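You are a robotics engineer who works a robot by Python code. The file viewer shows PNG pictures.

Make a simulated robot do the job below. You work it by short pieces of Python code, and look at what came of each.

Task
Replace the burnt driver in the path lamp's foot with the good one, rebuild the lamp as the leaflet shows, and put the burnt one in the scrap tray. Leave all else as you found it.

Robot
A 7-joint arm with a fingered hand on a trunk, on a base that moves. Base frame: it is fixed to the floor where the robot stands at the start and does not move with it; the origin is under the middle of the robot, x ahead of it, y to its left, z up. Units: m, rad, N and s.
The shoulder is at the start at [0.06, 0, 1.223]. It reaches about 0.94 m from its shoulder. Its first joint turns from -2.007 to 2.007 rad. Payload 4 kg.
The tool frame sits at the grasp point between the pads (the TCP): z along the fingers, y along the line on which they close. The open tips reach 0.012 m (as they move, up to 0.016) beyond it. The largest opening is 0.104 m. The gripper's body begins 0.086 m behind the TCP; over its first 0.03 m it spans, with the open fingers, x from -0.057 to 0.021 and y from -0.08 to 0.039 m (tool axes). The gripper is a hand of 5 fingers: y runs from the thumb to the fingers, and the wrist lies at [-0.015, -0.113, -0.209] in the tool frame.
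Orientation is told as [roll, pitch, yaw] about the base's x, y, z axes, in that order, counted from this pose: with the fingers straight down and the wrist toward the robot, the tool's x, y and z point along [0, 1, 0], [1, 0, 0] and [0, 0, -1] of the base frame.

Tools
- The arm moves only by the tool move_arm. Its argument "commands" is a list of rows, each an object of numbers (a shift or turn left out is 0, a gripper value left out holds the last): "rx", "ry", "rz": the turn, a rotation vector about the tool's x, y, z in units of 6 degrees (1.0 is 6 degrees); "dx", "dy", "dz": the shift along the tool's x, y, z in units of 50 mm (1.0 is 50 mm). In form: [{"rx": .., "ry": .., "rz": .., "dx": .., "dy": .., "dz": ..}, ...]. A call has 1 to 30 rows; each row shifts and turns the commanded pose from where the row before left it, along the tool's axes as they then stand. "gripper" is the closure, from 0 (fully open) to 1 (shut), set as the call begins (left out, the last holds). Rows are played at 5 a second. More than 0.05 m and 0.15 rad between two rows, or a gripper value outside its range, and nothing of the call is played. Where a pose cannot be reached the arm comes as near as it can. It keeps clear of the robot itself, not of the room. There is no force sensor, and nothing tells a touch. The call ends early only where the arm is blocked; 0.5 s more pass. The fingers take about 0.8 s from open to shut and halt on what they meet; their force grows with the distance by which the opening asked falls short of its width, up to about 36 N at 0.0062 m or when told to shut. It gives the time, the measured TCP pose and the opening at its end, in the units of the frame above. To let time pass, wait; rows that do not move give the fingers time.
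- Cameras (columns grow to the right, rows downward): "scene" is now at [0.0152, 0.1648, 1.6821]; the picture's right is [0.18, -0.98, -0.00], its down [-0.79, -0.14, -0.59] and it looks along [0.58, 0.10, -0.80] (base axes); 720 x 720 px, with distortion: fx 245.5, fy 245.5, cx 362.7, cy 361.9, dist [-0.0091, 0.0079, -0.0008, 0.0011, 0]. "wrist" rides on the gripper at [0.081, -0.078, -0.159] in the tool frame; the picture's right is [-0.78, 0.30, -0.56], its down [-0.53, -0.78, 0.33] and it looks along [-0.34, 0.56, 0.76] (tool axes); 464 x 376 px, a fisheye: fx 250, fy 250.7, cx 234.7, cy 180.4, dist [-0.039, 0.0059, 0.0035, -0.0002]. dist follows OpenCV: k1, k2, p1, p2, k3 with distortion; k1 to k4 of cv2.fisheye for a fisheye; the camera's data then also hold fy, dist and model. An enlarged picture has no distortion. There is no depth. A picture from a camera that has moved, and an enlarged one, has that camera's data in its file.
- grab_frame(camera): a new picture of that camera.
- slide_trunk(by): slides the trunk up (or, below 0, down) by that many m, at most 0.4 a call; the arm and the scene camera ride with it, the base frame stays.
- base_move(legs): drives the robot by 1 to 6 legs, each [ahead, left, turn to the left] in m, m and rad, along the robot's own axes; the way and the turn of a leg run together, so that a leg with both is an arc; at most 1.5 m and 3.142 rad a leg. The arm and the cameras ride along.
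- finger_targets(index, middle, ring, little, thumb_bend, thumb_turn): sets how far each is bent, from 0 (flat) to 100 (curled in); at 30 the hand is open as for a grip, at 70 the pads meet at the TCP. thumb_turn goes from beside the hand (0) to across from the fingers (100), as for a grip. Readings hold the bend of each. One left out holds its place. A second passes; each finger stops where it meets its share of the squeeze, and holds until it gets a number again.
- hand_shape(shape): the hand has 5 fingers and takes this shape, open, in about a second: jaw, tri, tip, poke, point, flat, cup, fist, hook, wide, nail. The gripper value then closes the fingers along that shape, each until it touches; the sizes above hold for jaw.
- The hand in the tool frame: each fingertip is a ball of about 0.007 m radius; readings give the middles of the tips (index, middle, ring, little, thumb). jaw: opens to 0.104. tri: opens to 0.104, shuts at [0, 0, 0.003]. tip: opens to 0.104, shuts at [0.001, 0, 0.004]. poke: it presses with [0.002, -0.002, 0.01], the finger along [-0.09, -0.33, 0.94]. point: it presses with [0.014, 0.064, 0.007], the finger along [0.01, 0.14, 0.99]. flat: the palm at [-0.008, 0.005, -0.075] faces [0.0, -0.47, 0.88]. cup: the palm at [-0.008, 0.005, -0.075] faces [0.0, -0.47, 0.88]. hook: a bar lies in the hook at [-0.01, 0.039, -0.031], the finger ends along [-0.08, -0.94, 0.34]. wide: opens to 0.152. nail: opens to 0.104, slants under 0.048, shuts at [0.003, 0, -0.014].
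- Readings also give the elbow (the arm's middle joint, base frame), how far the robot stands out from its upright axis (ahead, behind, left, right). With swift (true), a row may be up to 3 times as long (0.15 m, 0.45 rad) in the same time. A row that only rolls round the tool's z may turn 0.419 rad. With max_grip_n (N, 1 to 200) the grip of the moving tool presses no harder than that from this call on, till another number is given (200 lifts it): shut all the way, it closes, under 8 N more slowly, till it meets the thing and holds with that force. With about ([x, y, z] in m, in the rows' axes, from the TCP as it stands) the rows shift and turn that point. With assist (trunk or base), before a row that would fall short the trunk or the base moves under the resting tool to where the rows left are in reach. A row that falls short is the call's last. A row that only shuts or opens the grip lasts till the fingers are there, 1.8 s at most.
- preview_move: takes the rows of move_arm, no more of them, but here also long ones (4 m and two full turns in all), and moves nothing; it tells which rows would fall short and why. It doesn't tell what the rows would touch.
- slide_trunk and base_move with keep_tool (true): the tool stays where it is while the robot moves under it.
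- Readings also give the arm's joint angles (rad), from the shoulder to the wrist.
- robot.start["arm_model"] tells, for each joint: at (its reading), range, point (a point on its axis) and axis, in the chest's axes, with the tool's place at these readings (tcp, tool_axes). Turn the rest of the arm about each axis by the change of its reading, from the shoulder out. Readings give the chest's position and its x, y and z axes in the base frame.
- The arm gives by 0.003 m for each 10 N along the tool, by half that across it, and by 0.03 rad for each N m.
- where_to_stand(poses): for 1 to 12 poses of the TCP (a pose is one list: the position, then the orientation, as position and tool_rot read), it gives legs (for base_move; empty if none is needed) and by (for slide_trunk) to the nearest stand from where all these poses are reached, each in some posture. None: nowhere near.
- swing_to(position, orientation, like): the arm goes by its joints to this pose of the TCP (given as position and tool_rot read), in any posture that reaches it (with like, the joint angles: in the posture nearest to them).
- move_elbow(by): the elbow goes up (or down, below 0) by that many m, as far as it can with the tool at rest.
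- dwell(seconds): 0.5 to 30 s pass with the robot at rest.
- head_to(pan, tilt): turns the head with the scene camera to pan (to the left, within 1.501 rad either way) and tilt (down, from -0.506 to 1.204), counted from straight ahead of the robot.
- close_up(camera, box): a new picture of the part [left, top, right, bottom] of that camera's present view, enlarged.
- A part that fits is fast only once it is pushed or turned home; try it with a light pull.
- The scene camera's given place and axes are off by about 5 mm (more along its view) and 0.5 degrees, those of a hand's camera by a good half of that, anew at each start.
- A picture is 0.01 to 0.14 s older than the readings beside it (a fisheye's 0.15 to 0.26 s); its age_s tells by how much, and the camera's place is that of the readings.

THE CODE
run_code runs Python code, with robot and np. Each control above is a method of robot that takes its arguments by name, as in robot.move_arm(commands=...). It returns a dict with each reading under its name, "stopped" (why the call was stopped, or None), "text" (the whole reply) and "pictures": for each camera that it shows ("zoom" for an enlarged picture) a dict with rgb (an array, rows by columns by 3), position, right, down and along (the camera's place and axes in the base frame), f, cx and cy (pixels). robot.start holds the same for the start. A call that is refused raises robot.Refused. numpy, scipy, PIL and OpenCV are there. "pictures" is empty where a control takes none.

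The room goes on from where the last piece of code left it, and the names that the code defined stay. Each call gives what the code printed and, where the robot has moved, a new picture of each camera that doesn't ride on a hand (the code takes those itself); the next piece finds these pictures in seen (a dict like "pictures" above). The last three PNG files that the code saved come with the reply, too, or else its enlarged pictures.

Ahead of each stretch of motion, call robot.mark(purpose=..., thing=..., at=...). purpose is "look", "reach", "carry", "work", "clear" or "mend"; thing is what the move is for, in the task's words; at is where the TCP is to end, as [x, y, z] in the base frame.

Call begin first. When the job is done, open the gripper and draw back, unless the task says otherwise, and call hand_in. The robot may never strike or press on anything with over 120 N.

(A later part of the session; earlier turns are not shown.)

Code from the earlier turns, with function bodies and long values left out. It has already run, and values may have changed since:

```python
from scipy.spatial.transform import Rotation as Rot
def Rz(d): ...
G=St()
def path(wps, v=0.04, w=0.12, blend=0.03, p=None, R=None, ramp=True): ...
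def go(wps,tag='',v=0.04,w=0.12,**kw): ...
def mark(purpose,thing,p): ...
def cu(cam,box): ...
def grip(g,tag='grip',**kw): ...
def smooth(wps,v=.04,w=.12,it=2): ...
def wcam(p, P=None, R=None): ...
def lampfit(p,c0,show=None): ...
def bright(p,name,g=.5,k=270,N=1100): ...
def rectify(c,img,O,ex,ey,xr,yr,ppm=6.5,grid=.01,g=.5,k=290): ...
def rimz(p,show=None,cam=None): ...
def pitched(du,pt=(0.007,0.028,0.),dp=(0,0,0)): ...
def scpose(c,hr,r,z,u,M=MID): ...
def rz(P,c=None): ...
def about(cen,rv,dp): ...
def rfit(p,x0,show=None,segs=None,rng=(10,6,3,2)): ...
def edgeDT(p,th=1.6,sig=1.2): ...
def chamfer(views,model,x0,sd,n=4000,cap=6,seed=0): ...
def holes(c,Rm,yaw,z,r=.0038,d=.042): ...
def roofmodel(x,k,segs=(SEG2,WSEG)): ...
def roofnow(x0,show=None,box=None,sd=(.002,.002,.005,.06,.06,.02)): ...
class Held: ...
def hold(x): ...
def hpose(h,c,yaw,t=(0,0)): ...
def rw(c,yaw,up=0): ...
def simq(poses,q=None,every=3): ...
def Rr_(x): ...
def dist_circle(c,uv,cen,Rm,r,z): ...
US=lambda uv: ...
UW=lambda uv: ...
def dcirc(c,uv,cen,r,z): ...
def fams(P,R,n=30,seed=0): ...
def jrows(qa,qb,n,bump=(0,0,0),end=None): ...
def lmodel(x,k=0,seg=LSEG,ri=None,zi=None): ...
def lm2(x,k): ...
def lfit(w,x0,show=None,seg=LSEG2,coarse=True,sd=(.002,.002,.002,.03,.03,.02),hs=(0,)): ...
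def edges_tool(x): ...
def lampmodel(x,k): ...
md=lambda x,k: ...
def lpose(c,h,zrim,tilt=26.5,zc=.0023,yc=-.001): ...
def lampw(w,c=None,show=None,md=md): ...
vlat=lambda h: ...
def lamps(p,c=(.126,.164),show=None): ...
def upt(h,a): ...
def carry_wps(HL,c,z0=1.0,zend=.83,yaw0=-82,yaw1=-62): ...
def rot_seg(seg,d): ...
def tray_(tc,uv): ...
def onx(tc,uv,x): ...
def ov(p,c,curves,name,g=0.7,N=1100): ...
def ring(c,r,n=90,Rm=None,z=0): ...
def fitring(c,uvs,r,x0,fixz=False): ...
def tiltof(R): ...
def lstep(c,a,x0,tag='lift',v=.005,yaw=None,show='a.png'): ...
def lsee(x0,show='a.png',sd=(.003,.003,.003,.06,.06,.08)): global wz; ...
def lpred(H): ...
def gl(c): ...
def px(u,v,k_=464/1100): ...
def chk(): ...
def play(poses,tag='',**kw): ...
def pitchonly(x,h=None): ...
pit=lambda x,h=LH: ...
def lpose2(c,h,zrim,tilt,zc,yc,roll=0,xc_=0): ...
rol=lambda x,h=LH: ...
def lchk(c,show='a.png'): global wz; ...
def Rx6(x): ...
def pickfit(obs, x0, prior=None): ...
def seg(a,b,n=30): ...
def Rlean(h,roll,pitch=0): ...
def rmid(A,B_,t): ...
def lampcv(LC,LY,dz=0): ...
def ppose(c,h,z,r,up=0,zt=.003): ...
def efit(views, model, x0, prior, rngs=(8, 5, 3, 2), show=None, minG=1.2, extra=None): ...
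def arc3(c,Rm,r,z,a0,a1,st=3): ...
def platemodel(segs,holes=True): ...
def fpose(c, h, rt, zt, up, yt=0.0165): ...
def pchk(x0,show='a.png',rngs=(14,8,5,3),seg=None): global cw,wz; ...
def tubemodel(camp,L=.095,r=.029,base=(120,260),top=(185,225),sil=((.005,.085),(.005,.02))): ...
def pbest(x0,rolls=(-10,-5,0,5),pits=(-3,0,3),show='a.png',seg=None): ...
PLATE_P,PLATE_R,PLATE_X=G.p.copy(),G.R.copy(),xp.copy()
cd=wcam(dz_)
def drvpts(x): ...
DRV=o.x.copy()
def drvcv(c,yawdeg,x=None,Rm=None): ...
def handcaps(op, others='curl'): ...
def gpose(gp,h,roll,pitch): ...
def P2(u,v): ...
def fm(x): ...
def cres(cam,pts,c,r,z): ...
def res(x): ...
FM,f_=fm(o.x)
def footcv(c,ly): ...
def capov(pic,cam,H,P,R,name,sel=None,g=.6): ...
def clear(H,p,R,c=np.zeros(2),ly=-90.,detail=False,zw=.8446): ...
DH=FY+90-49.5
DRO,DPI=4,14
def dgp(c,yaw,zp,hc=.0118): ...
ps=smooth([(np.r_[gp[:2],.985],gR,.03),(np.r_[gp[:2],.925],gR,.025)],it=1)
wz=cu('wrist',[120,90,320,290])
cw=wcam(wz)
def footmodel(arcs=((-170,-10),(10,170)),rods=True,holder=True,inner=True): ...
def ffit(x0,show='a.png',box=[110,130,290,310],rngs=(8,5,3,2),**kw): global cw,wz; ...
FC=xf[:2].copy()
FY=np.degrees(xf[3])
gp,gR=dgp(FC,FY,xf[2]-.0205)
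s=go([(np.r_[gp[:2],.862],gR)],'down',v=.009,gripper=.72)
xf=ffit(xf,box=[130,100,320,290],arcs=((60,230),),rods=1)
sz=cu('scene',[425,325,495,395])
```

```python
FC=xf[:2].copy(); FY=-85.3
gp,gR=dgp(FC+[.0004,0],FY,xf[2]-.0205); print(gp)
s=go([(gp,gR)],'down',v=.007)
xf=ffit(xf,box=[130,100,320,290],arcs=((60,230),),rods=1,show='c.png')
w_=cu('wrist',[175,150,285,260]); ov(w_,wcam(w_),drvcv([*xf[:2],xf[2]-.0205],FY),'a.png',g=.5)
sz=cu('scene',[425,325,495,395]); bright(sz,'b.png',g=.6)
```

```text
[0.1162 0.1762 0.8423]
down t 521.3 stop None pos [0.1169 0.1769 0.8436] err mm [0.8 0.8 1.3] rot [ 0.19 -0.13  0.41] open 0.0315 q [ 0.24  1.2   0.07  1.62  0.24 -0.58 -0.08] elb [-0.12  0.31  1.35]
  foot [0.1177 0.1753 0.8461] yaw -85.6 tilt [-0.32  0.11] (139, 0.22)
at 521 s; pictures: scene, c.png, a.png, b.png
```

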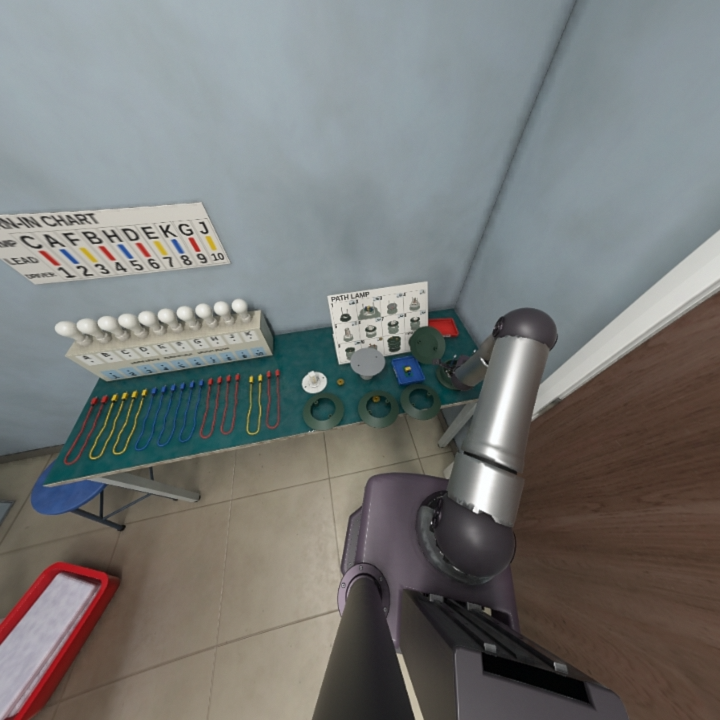

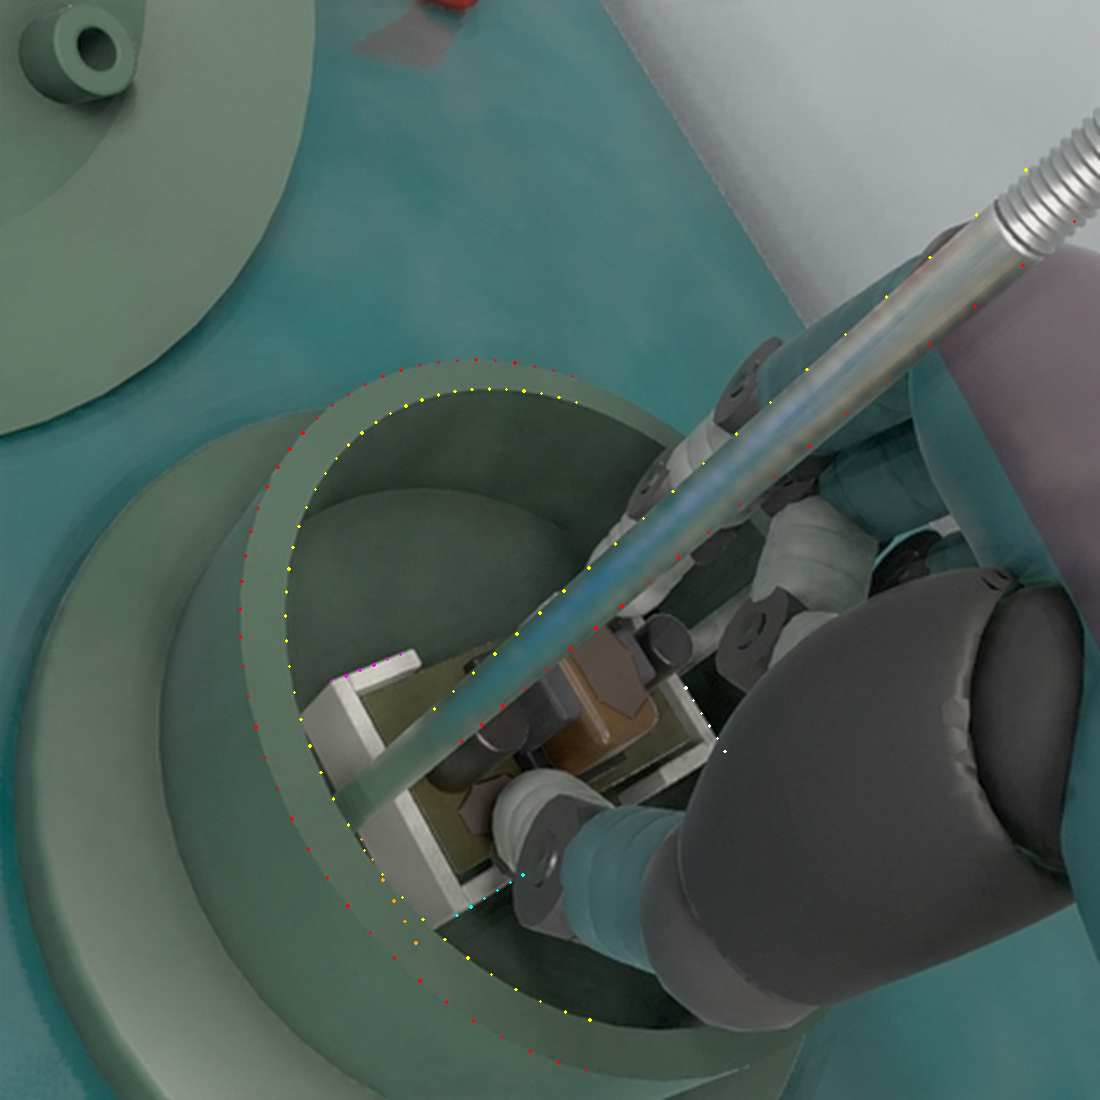

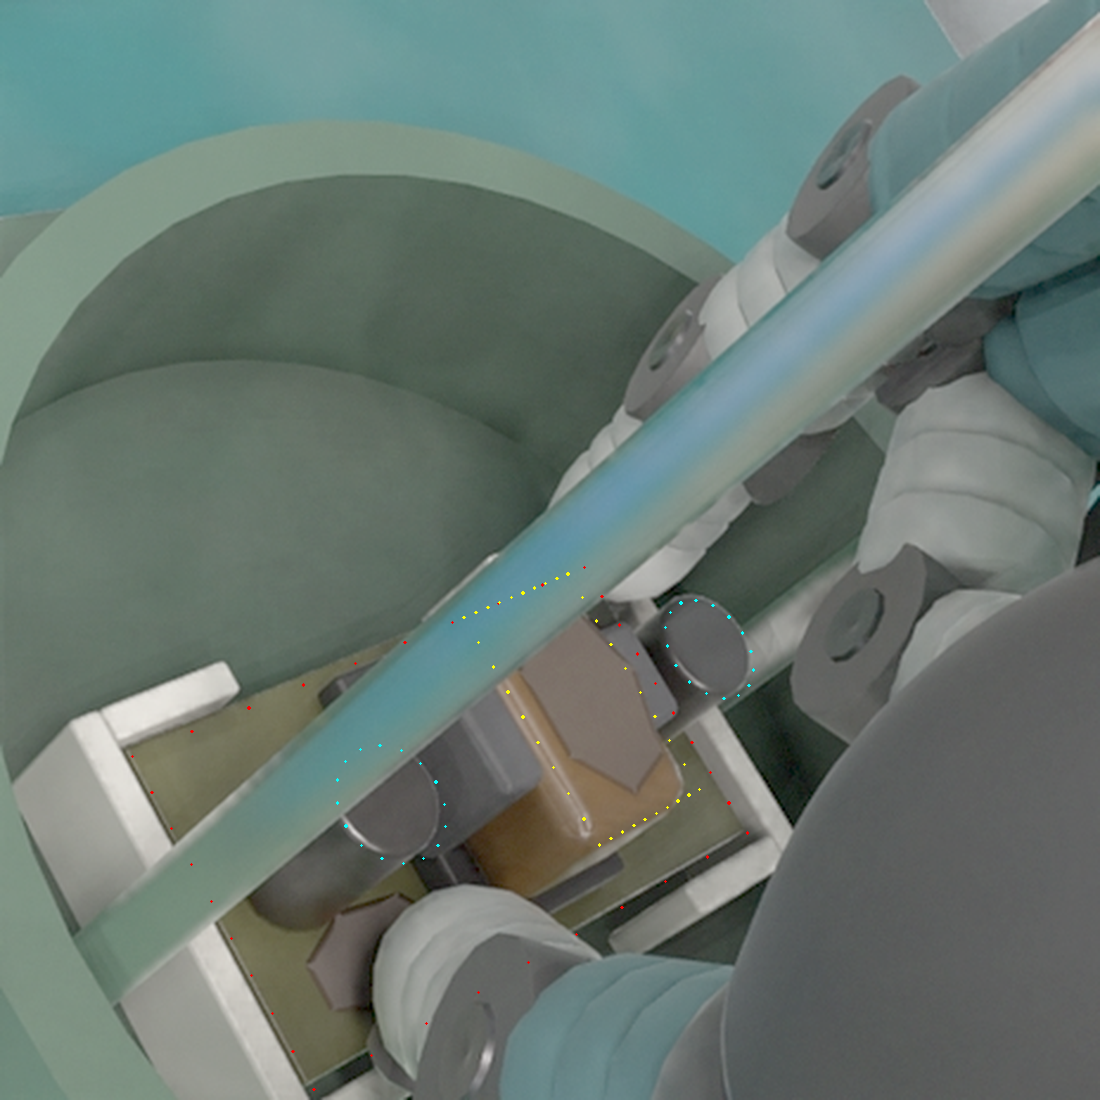

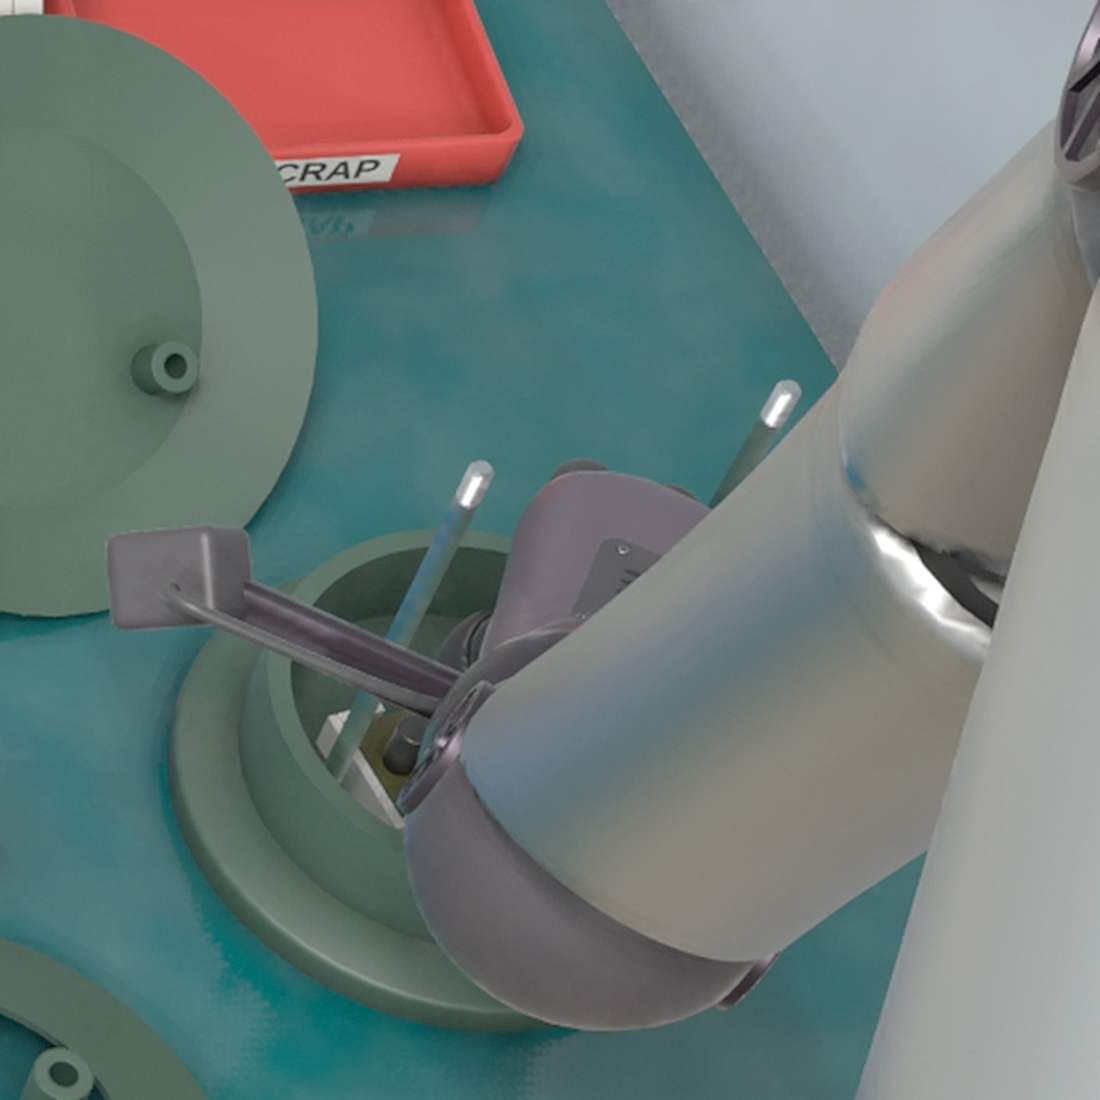

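```python
s=go([(G.p+[.001,-.0005,-.0005],G.R)],'close',gripper=1.0,max_grip_n=8)
s=grip(1.0)
xf2=ffit(xf,box=[130,100,320,290],arcs=((60,230),),rods=1,show='c.png')
w_=cu('wrist',[175,150,285,260]); ov(w_,wcam(w_),drvcv([*xf2[:2],xf2[2]-.0205],FY),'a.png',g=.5)
```

```text
close t 522.1 stop None pos [0.118  0.1762 0.8419] err mm [0.8 0.5 0.1] rot [ 0.19 -0.13  0.41] open 0.0235 q [ 0.24  1.2   0.07  1.61  0.24 -0.58 -0.08] elb [-0.12  0.32  1.35]
grip t 522.7 stop None pos [0.118  0.1762 0.8418] err mm [0.8 0.5 0. ] rot [ 0.19 -0.13  0.41] open 0.0232 q [ 0.24  1.21  0.07  1.61  0.24 -0.58 -0.08] elb [-0.12  0.32  1.35]
   tips [[-0.0008, 0.0167, 0.0043], [-0.009, -0.0037, -0.0527], [-0.0253, -0.0073, -0.0612], [-0.0361, -0.0064, -0.0665], [-0.0004, -0.0179, 0.0017]] [62.0, 97.0, 99.0, 99.0, 61.0, 100.0]
  foot [0.1168 0.1751 0.8475] yaw -85.6 tilt [-0.34  0.14] (139, 0.24)
at 523 s; pictures: scene, c.png, a.png
```

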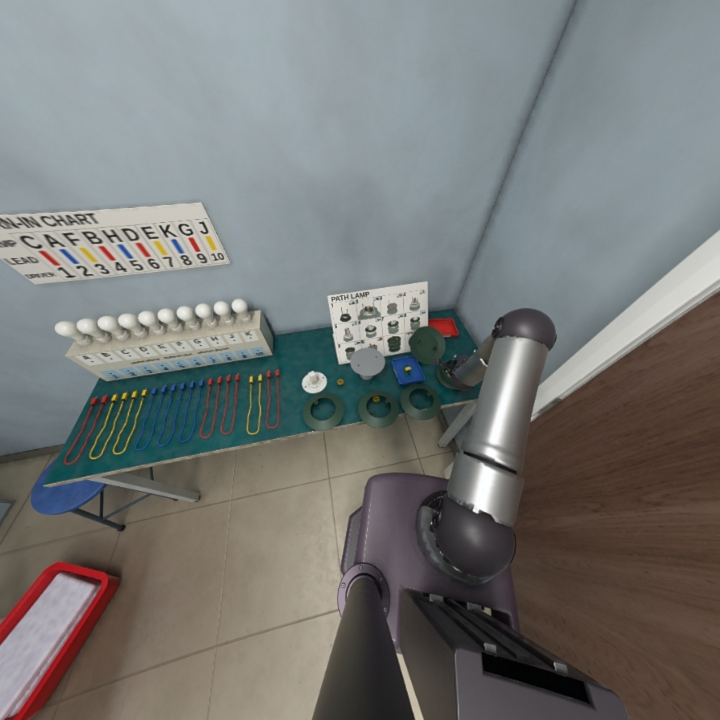

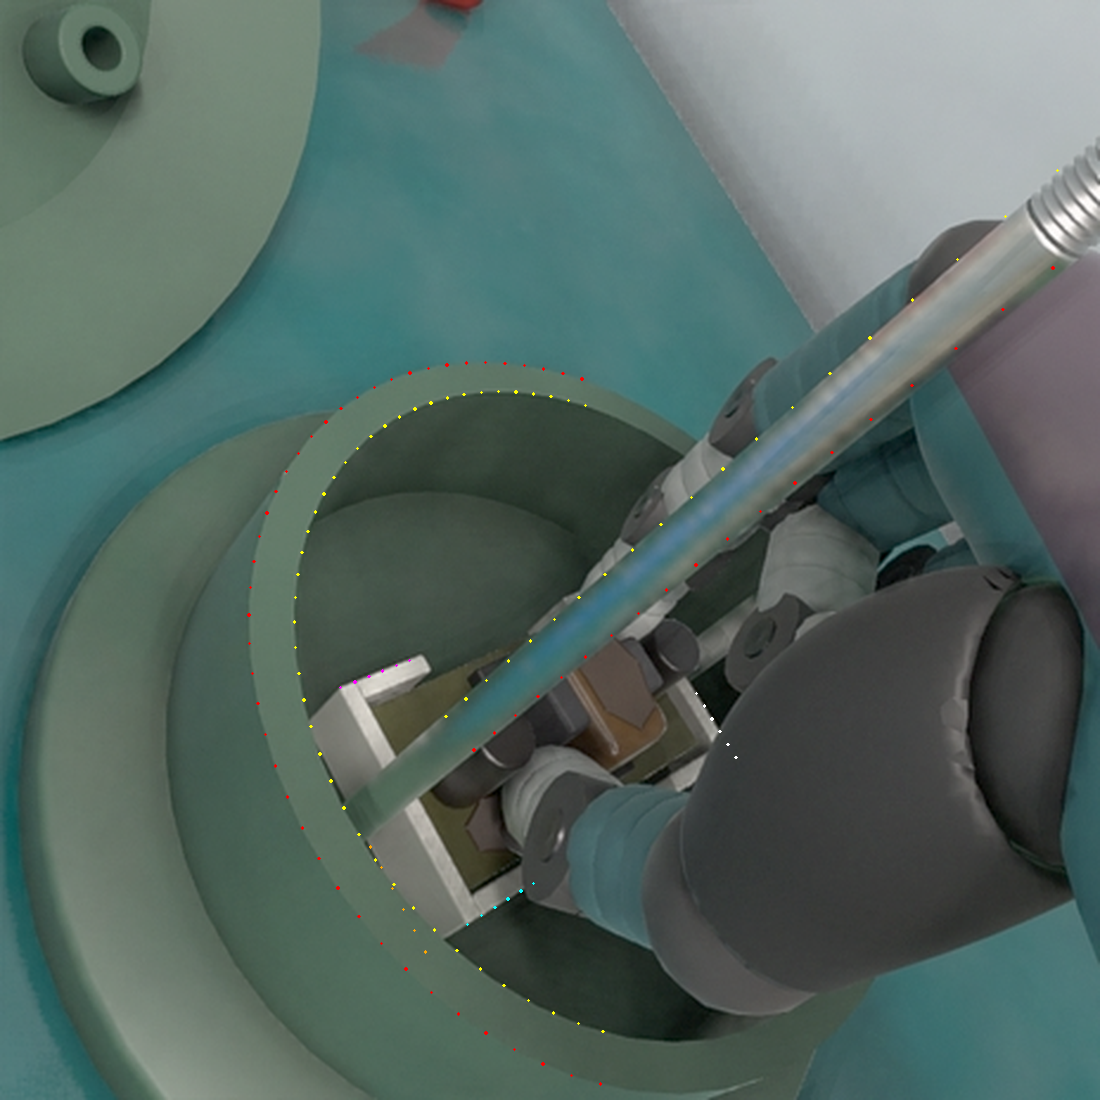

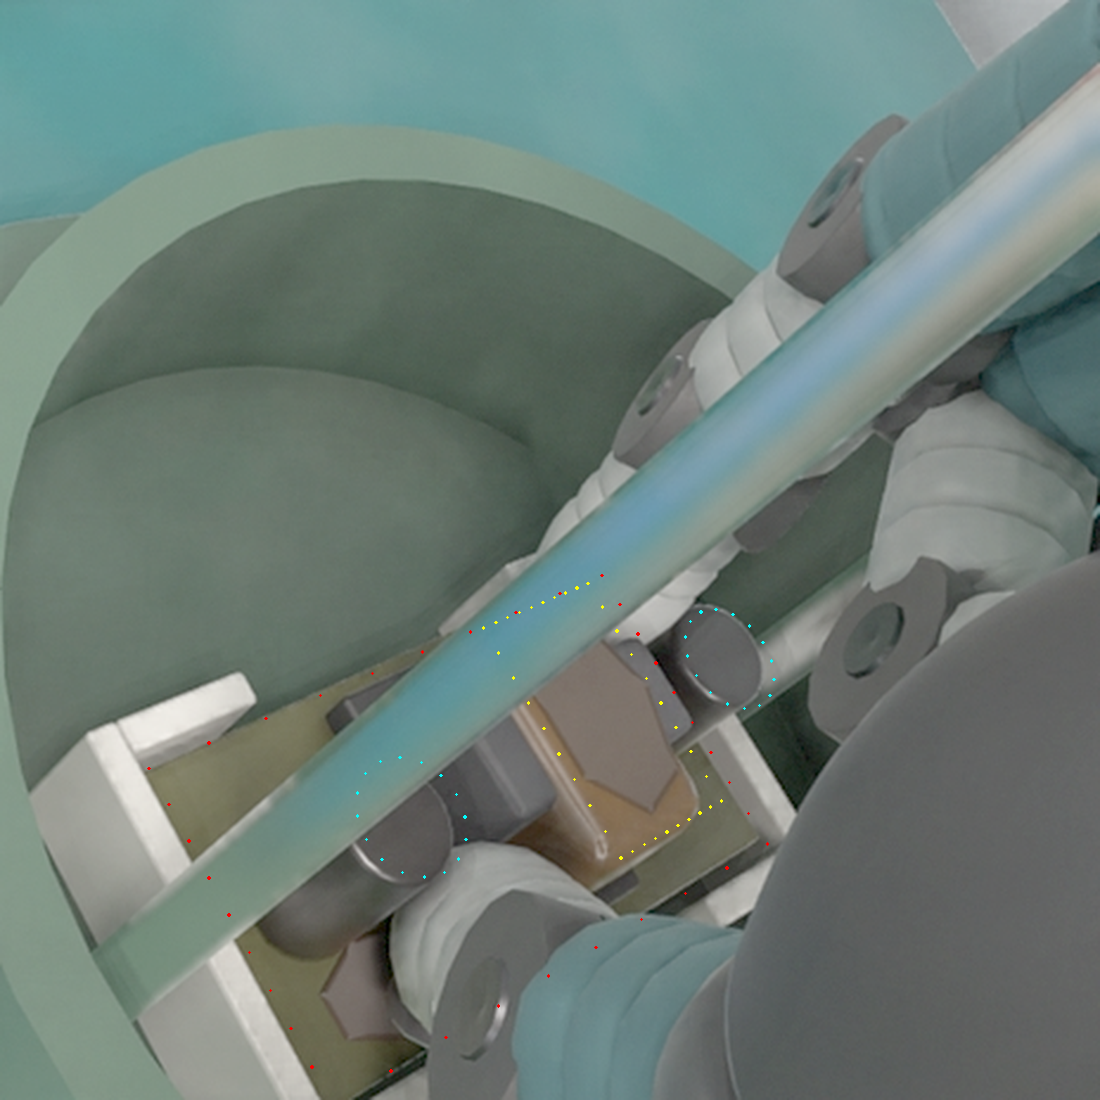

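```python
DGP,DGR,DGF=G.p.copy(),G.R.copy(),xf2.copy()
mark('carry','burnt driver',[.125,.63,.82])
s=go([(G.p+[0,0,.016],G.R)],'lift',v=.004)
xf3=ffit(xf2,box=[130,100,320,290],arcs=((60,230),),rods=1,show='c.png')
w_=cu('wrist',[175,150,285,260]); ov(w_,wcam(w_),drvcv([*xf2[:2],xf2[2]-.0205+.016],FY),'a.png',g=.5)
sz=cu('scene',[425,325,495,395]); bright(sz,'b.png',g=.6)
print(s['fingertips'])
```

```text
lift t 524.1 stop None pos [0.1177 0.1738 0.8573] err mm [ 0.6 -1.9 -0.5] rot [ 0.19 -0.13  0.41] open 0.0234 q [ 0.24  1.16  0.07  1.63  0.24 -0.56 -0.09] elb [-0.12  0.32  1.36]
  foot [0.1172 0.1767 0.8491] yaw -85.5 tilt [-0.33  0.12] (137, 0.23)
[[0.0019, 0.0172, 0.0039], [-0.0091, -0.003, -0.0544], [-0.0239, -0.0069, -0.0608], [-0.0364, -0.0066, -0.0669], [-0.0004, -0.0179, 0.0017]]
at 524 s; pictures: scene, c.png, a.png, b.png
```

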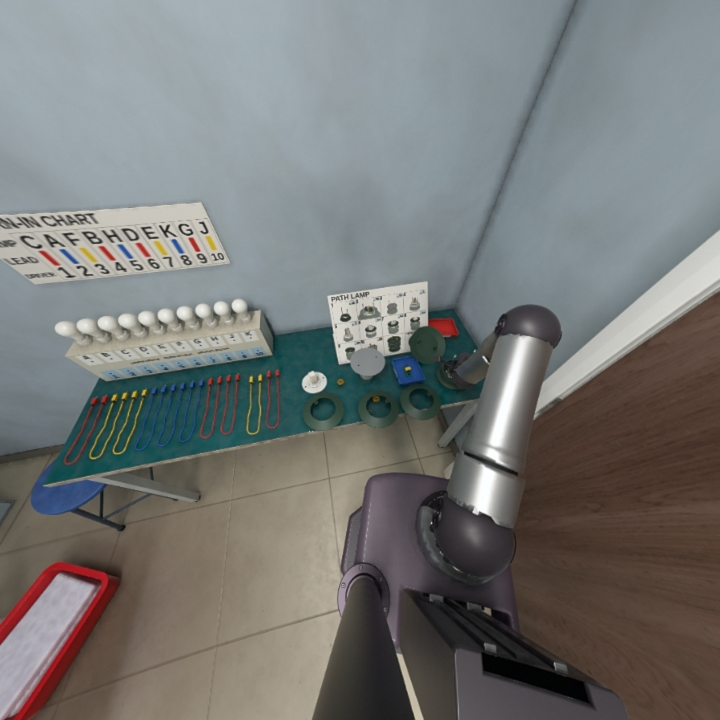

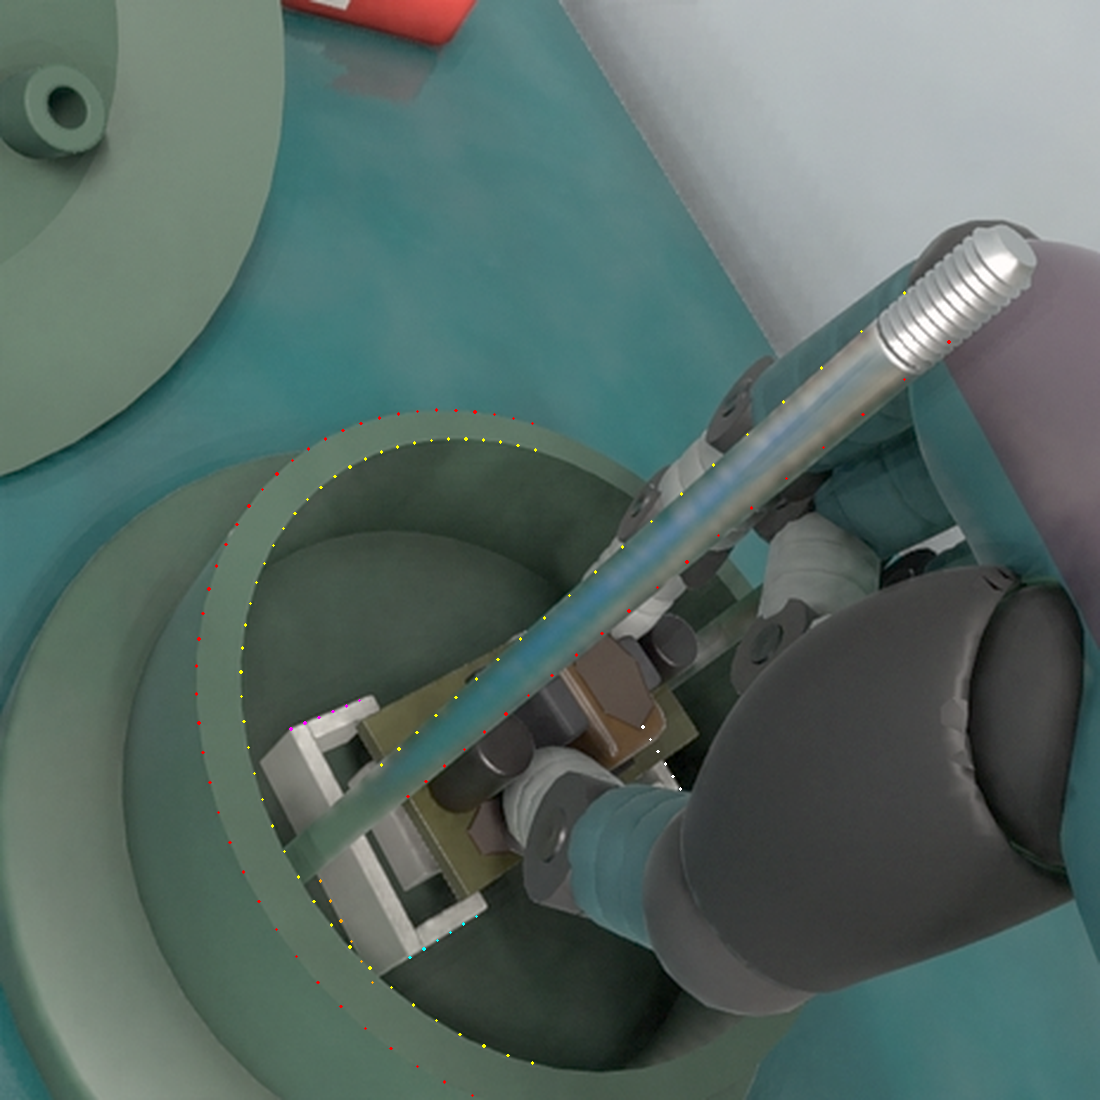

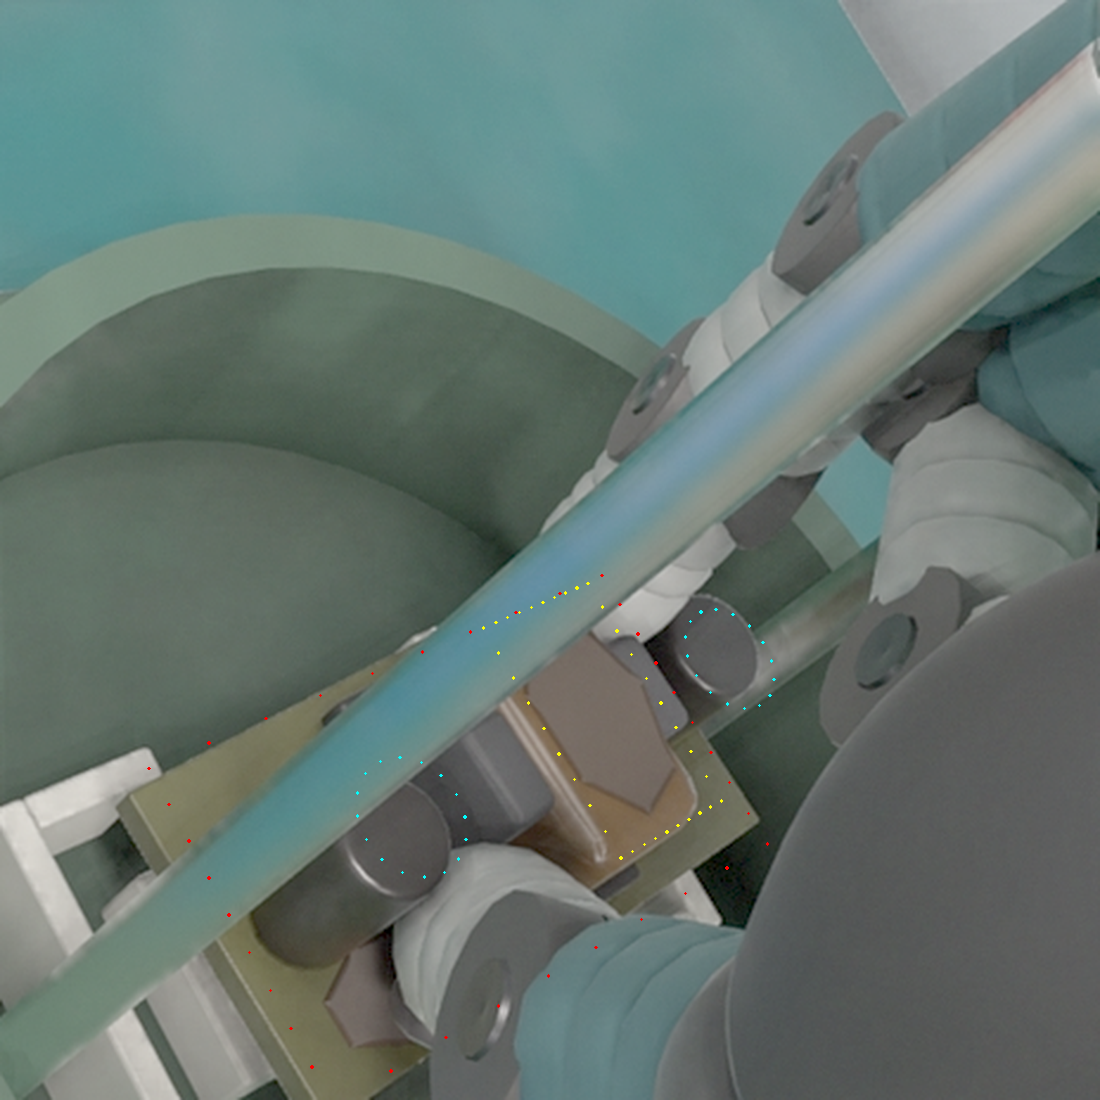

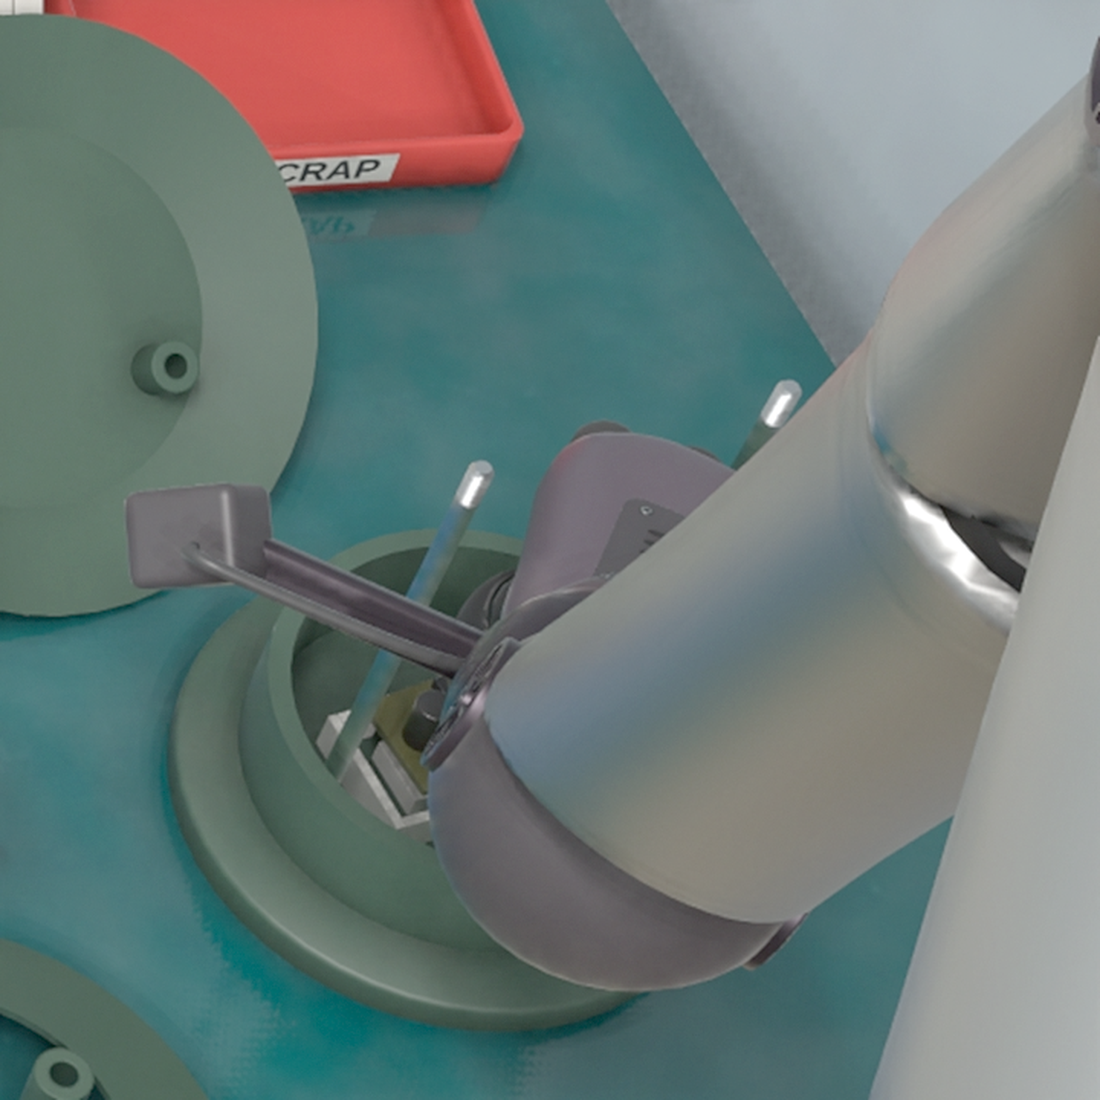

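```python
def plateclr(p,R,op=.03):
    P,Rr,N=handcaps(op); W=P@R.T+p; r=np.linalg.norm(W[:,:2]-PLATE_X[:2],axis=1)
    d=np.sqrt(np.maximum(r-.07,0)**2+(W[:,2]-.896)**2)-Rr; return round(d.min()*1e3,1),N[d.argmin()]
PK=np.array([.118,.622]); PKR=Rlean(-45,DRO,DPI)
print(min(plateclr(np.r_[PK,z],PKR) for z in np.arange(.82,.95,.005)))
p0=G.p.copy()
ps=path([(np.r_[p0[:2],.93],G.R,.014),(np.r_[p0[:2],1.005],G.R,.025)])
s=play(ps,'up')
w_=cu('wrist',[175,150,285,260]); bright(w_,'a.png',g=.55); bd_up=w_
e_=cu('wrist',[125,215,205,295]); bright(e_,'b.png',g=.55); empty_w=e_
empty_s=cu('scene',[432,348,476,392]); bright(empty_s,'c.png',g=.55)
print(s['fingertips'])
```

```text
(np.float64(16.2), np.str_('i1'))
up t 526.7 stop None pos [0.119  0.1759 1.0024] err mm [ 1.8  0.2 -2.6] rot [ 0.19  0.03 -0.19] open 0.0235 q [ 0.18  0.79 -0.01  1.77  0.39 -0.32 -0.17] elb [-0.17  0.37  1.47]
[[0.0019, 0.0172, 0.0039], [-0.0098, -0.0036, -0.0547], [-0.0252, -0.0061, -0.0622], [-0.0364, -0.0066, -0.0669], [0.0012, -0.0181, 0.0015]]
at 527 s; pictures: scene, a.png, b.png, c.png
```

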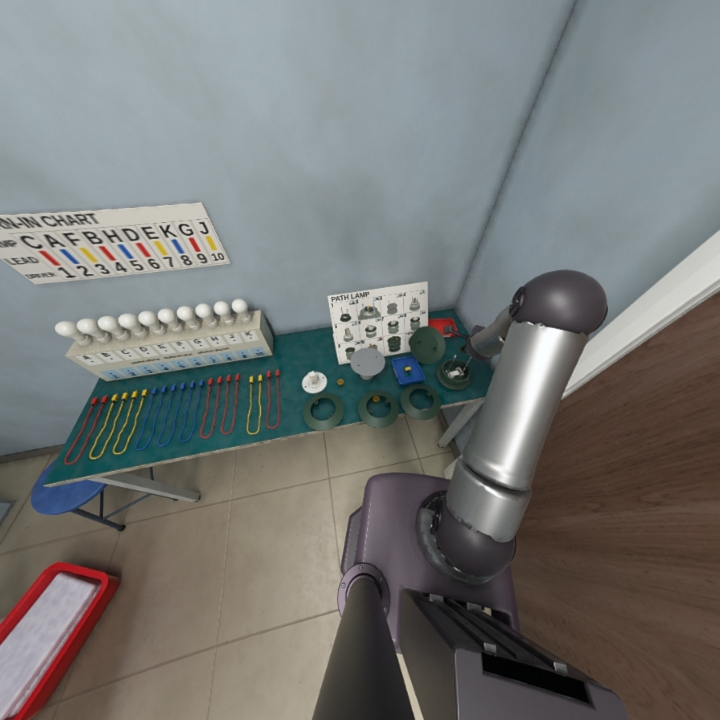

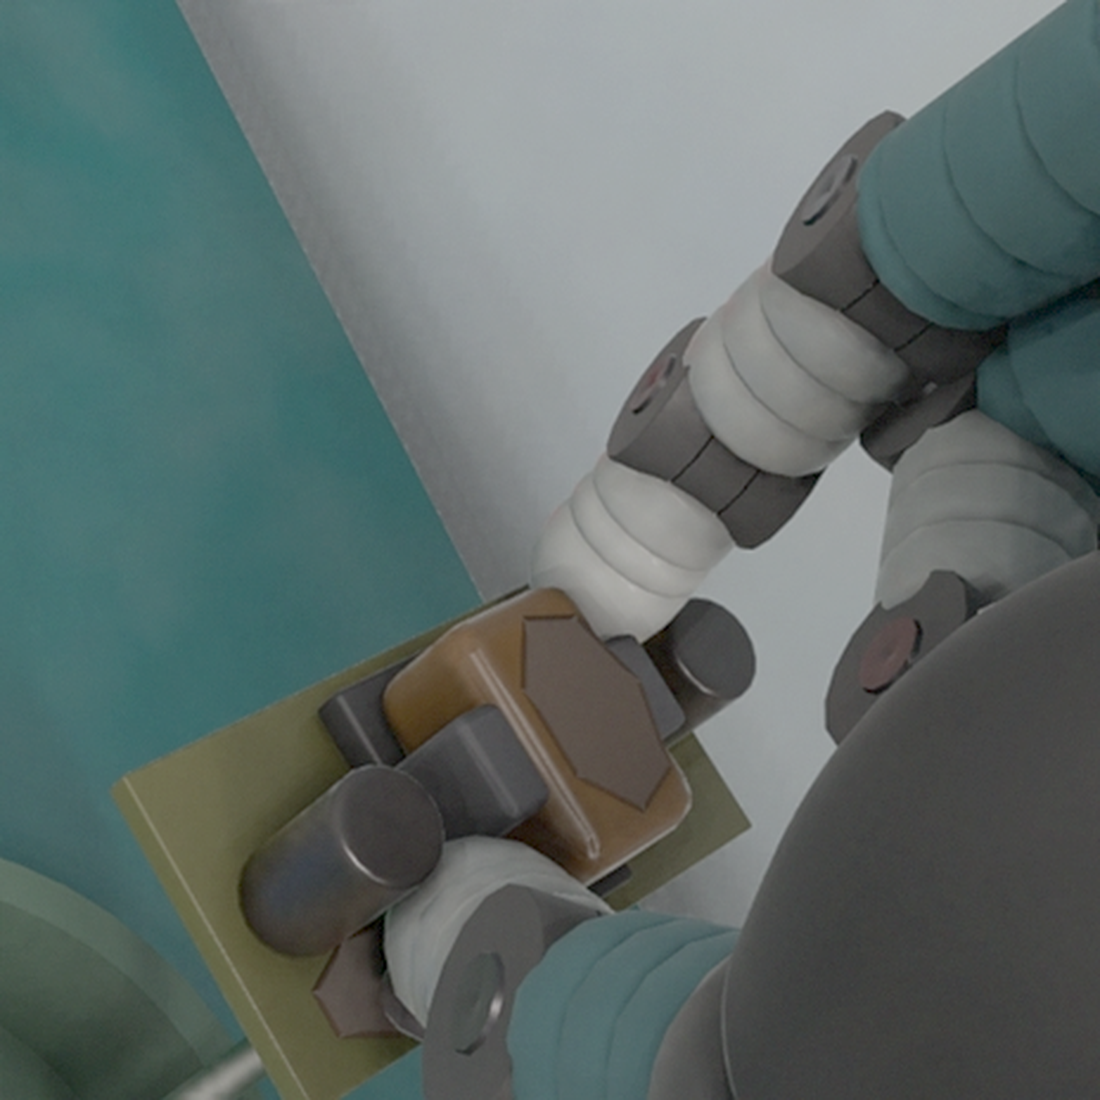

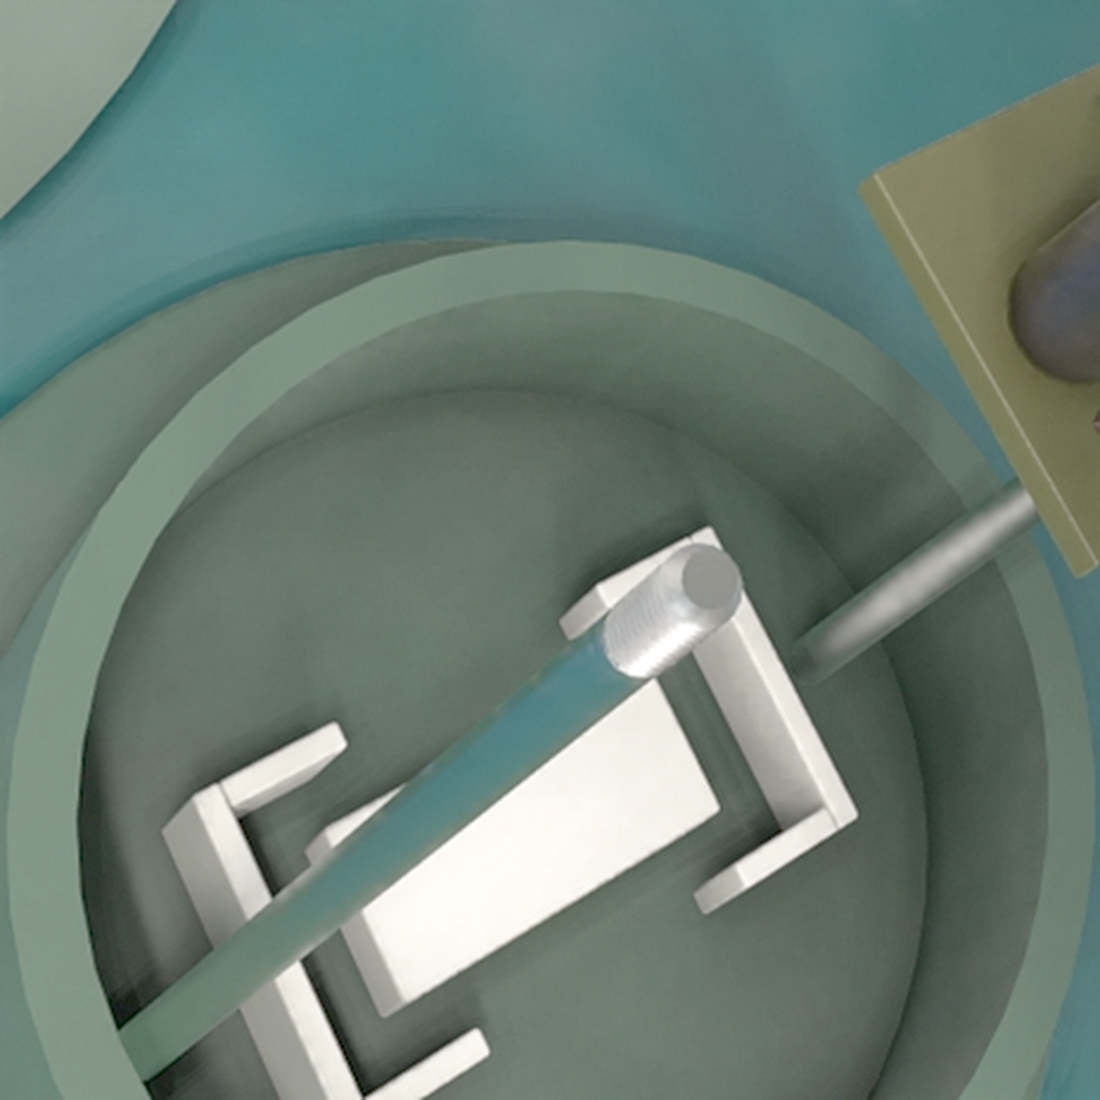

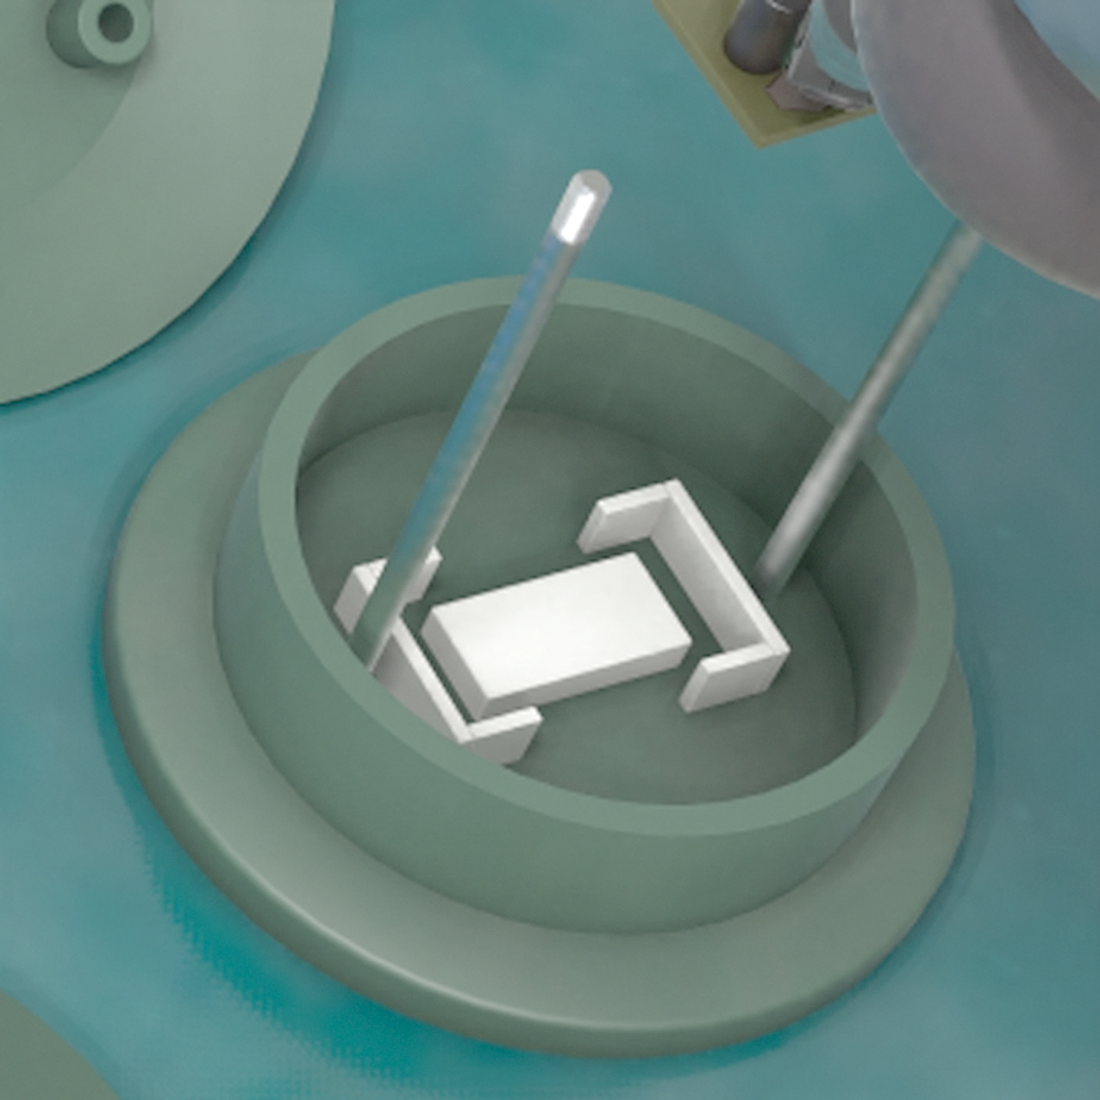

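```python
def drvmodel(parts='LNFRcd'):
    def md(x,i):
        _,_,_,_,L,W,t,tl,tw,th,co,ch=DRV; R=Rot.from_rotvec([x[4],x[5],0]).as_matrix()@Rz(np.degrees(x[3])); f=lambda a,b,c:x[:3]+R@np.array([a,b,c]); o=[]
        if 'L' in parts: o+=[seg(f(-L/2,-W/2+.001,-t),f(-L/2,W/2-.001,-t),14)]
        if 'l' in parts: o+=[seg(f(-L/2,-W/2+.001,0),f(-L/2,W/2-.001,0),14)]
        if 'F' in parts: o+=[seg(f(-L/2+.001,W/2,0),f(-.006,W/2,0),12)]
        if 'N' in parts: o+=[seg(f(-L/2+.0005,-W/2,0),f(-L/2+.006,-W/2,0),5),seg(f(L/2-.012,-W/2,0),f(L/2-.001,-W/2,0),8)]
        if 'R' in parts: o+=[seg(f(L/2,-W/2+.001,0),f(L/2,-W/2+.008,0),6)]
        if 'c' in parts: o+=[ring(f(-co,0,ch),.0048,24,R)]
        if 'd' in parts: o+=[ring(f(co,0,ch),.0048,24,R)]
        return o
    return md
def dfit(x0,show='a.png',box=[170,155,290,275],rngs=(10,6,3,2),parts='LlNFRcd',pic=None,pr=(.003,.003,.003,.1,.1,.1)):
    global wd,cd
    wd=pic or cu('wrist',box); cd=wcam(wd)
    x,q_=efit([(wd,cd)],drvmodel(parts),x0,list(pr),rngs=rngs,show=[show])
    print('  driver',np.round(x[:3],4),'yaw %.1f'%np.degrees(x[3]),'tilt',np.round(np.degrees(x[4:]),1),q_,'rel TCP',np.round((x[:3]-G.p)*1e3,1)); return x
xd=dfit(np.r_[G.p+[0,0,-.0148],np.radians(FY+3),0,0])
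DREL=xd[:3]-G.p
```

```text
driver [0.1176 0.178  0.9916] yaw -83.4 tilt [-1.  -1.1] (104, 0.26) rel TCP [  0.4   2.3 -13.4]
at 527 s; pictures: a.png
```

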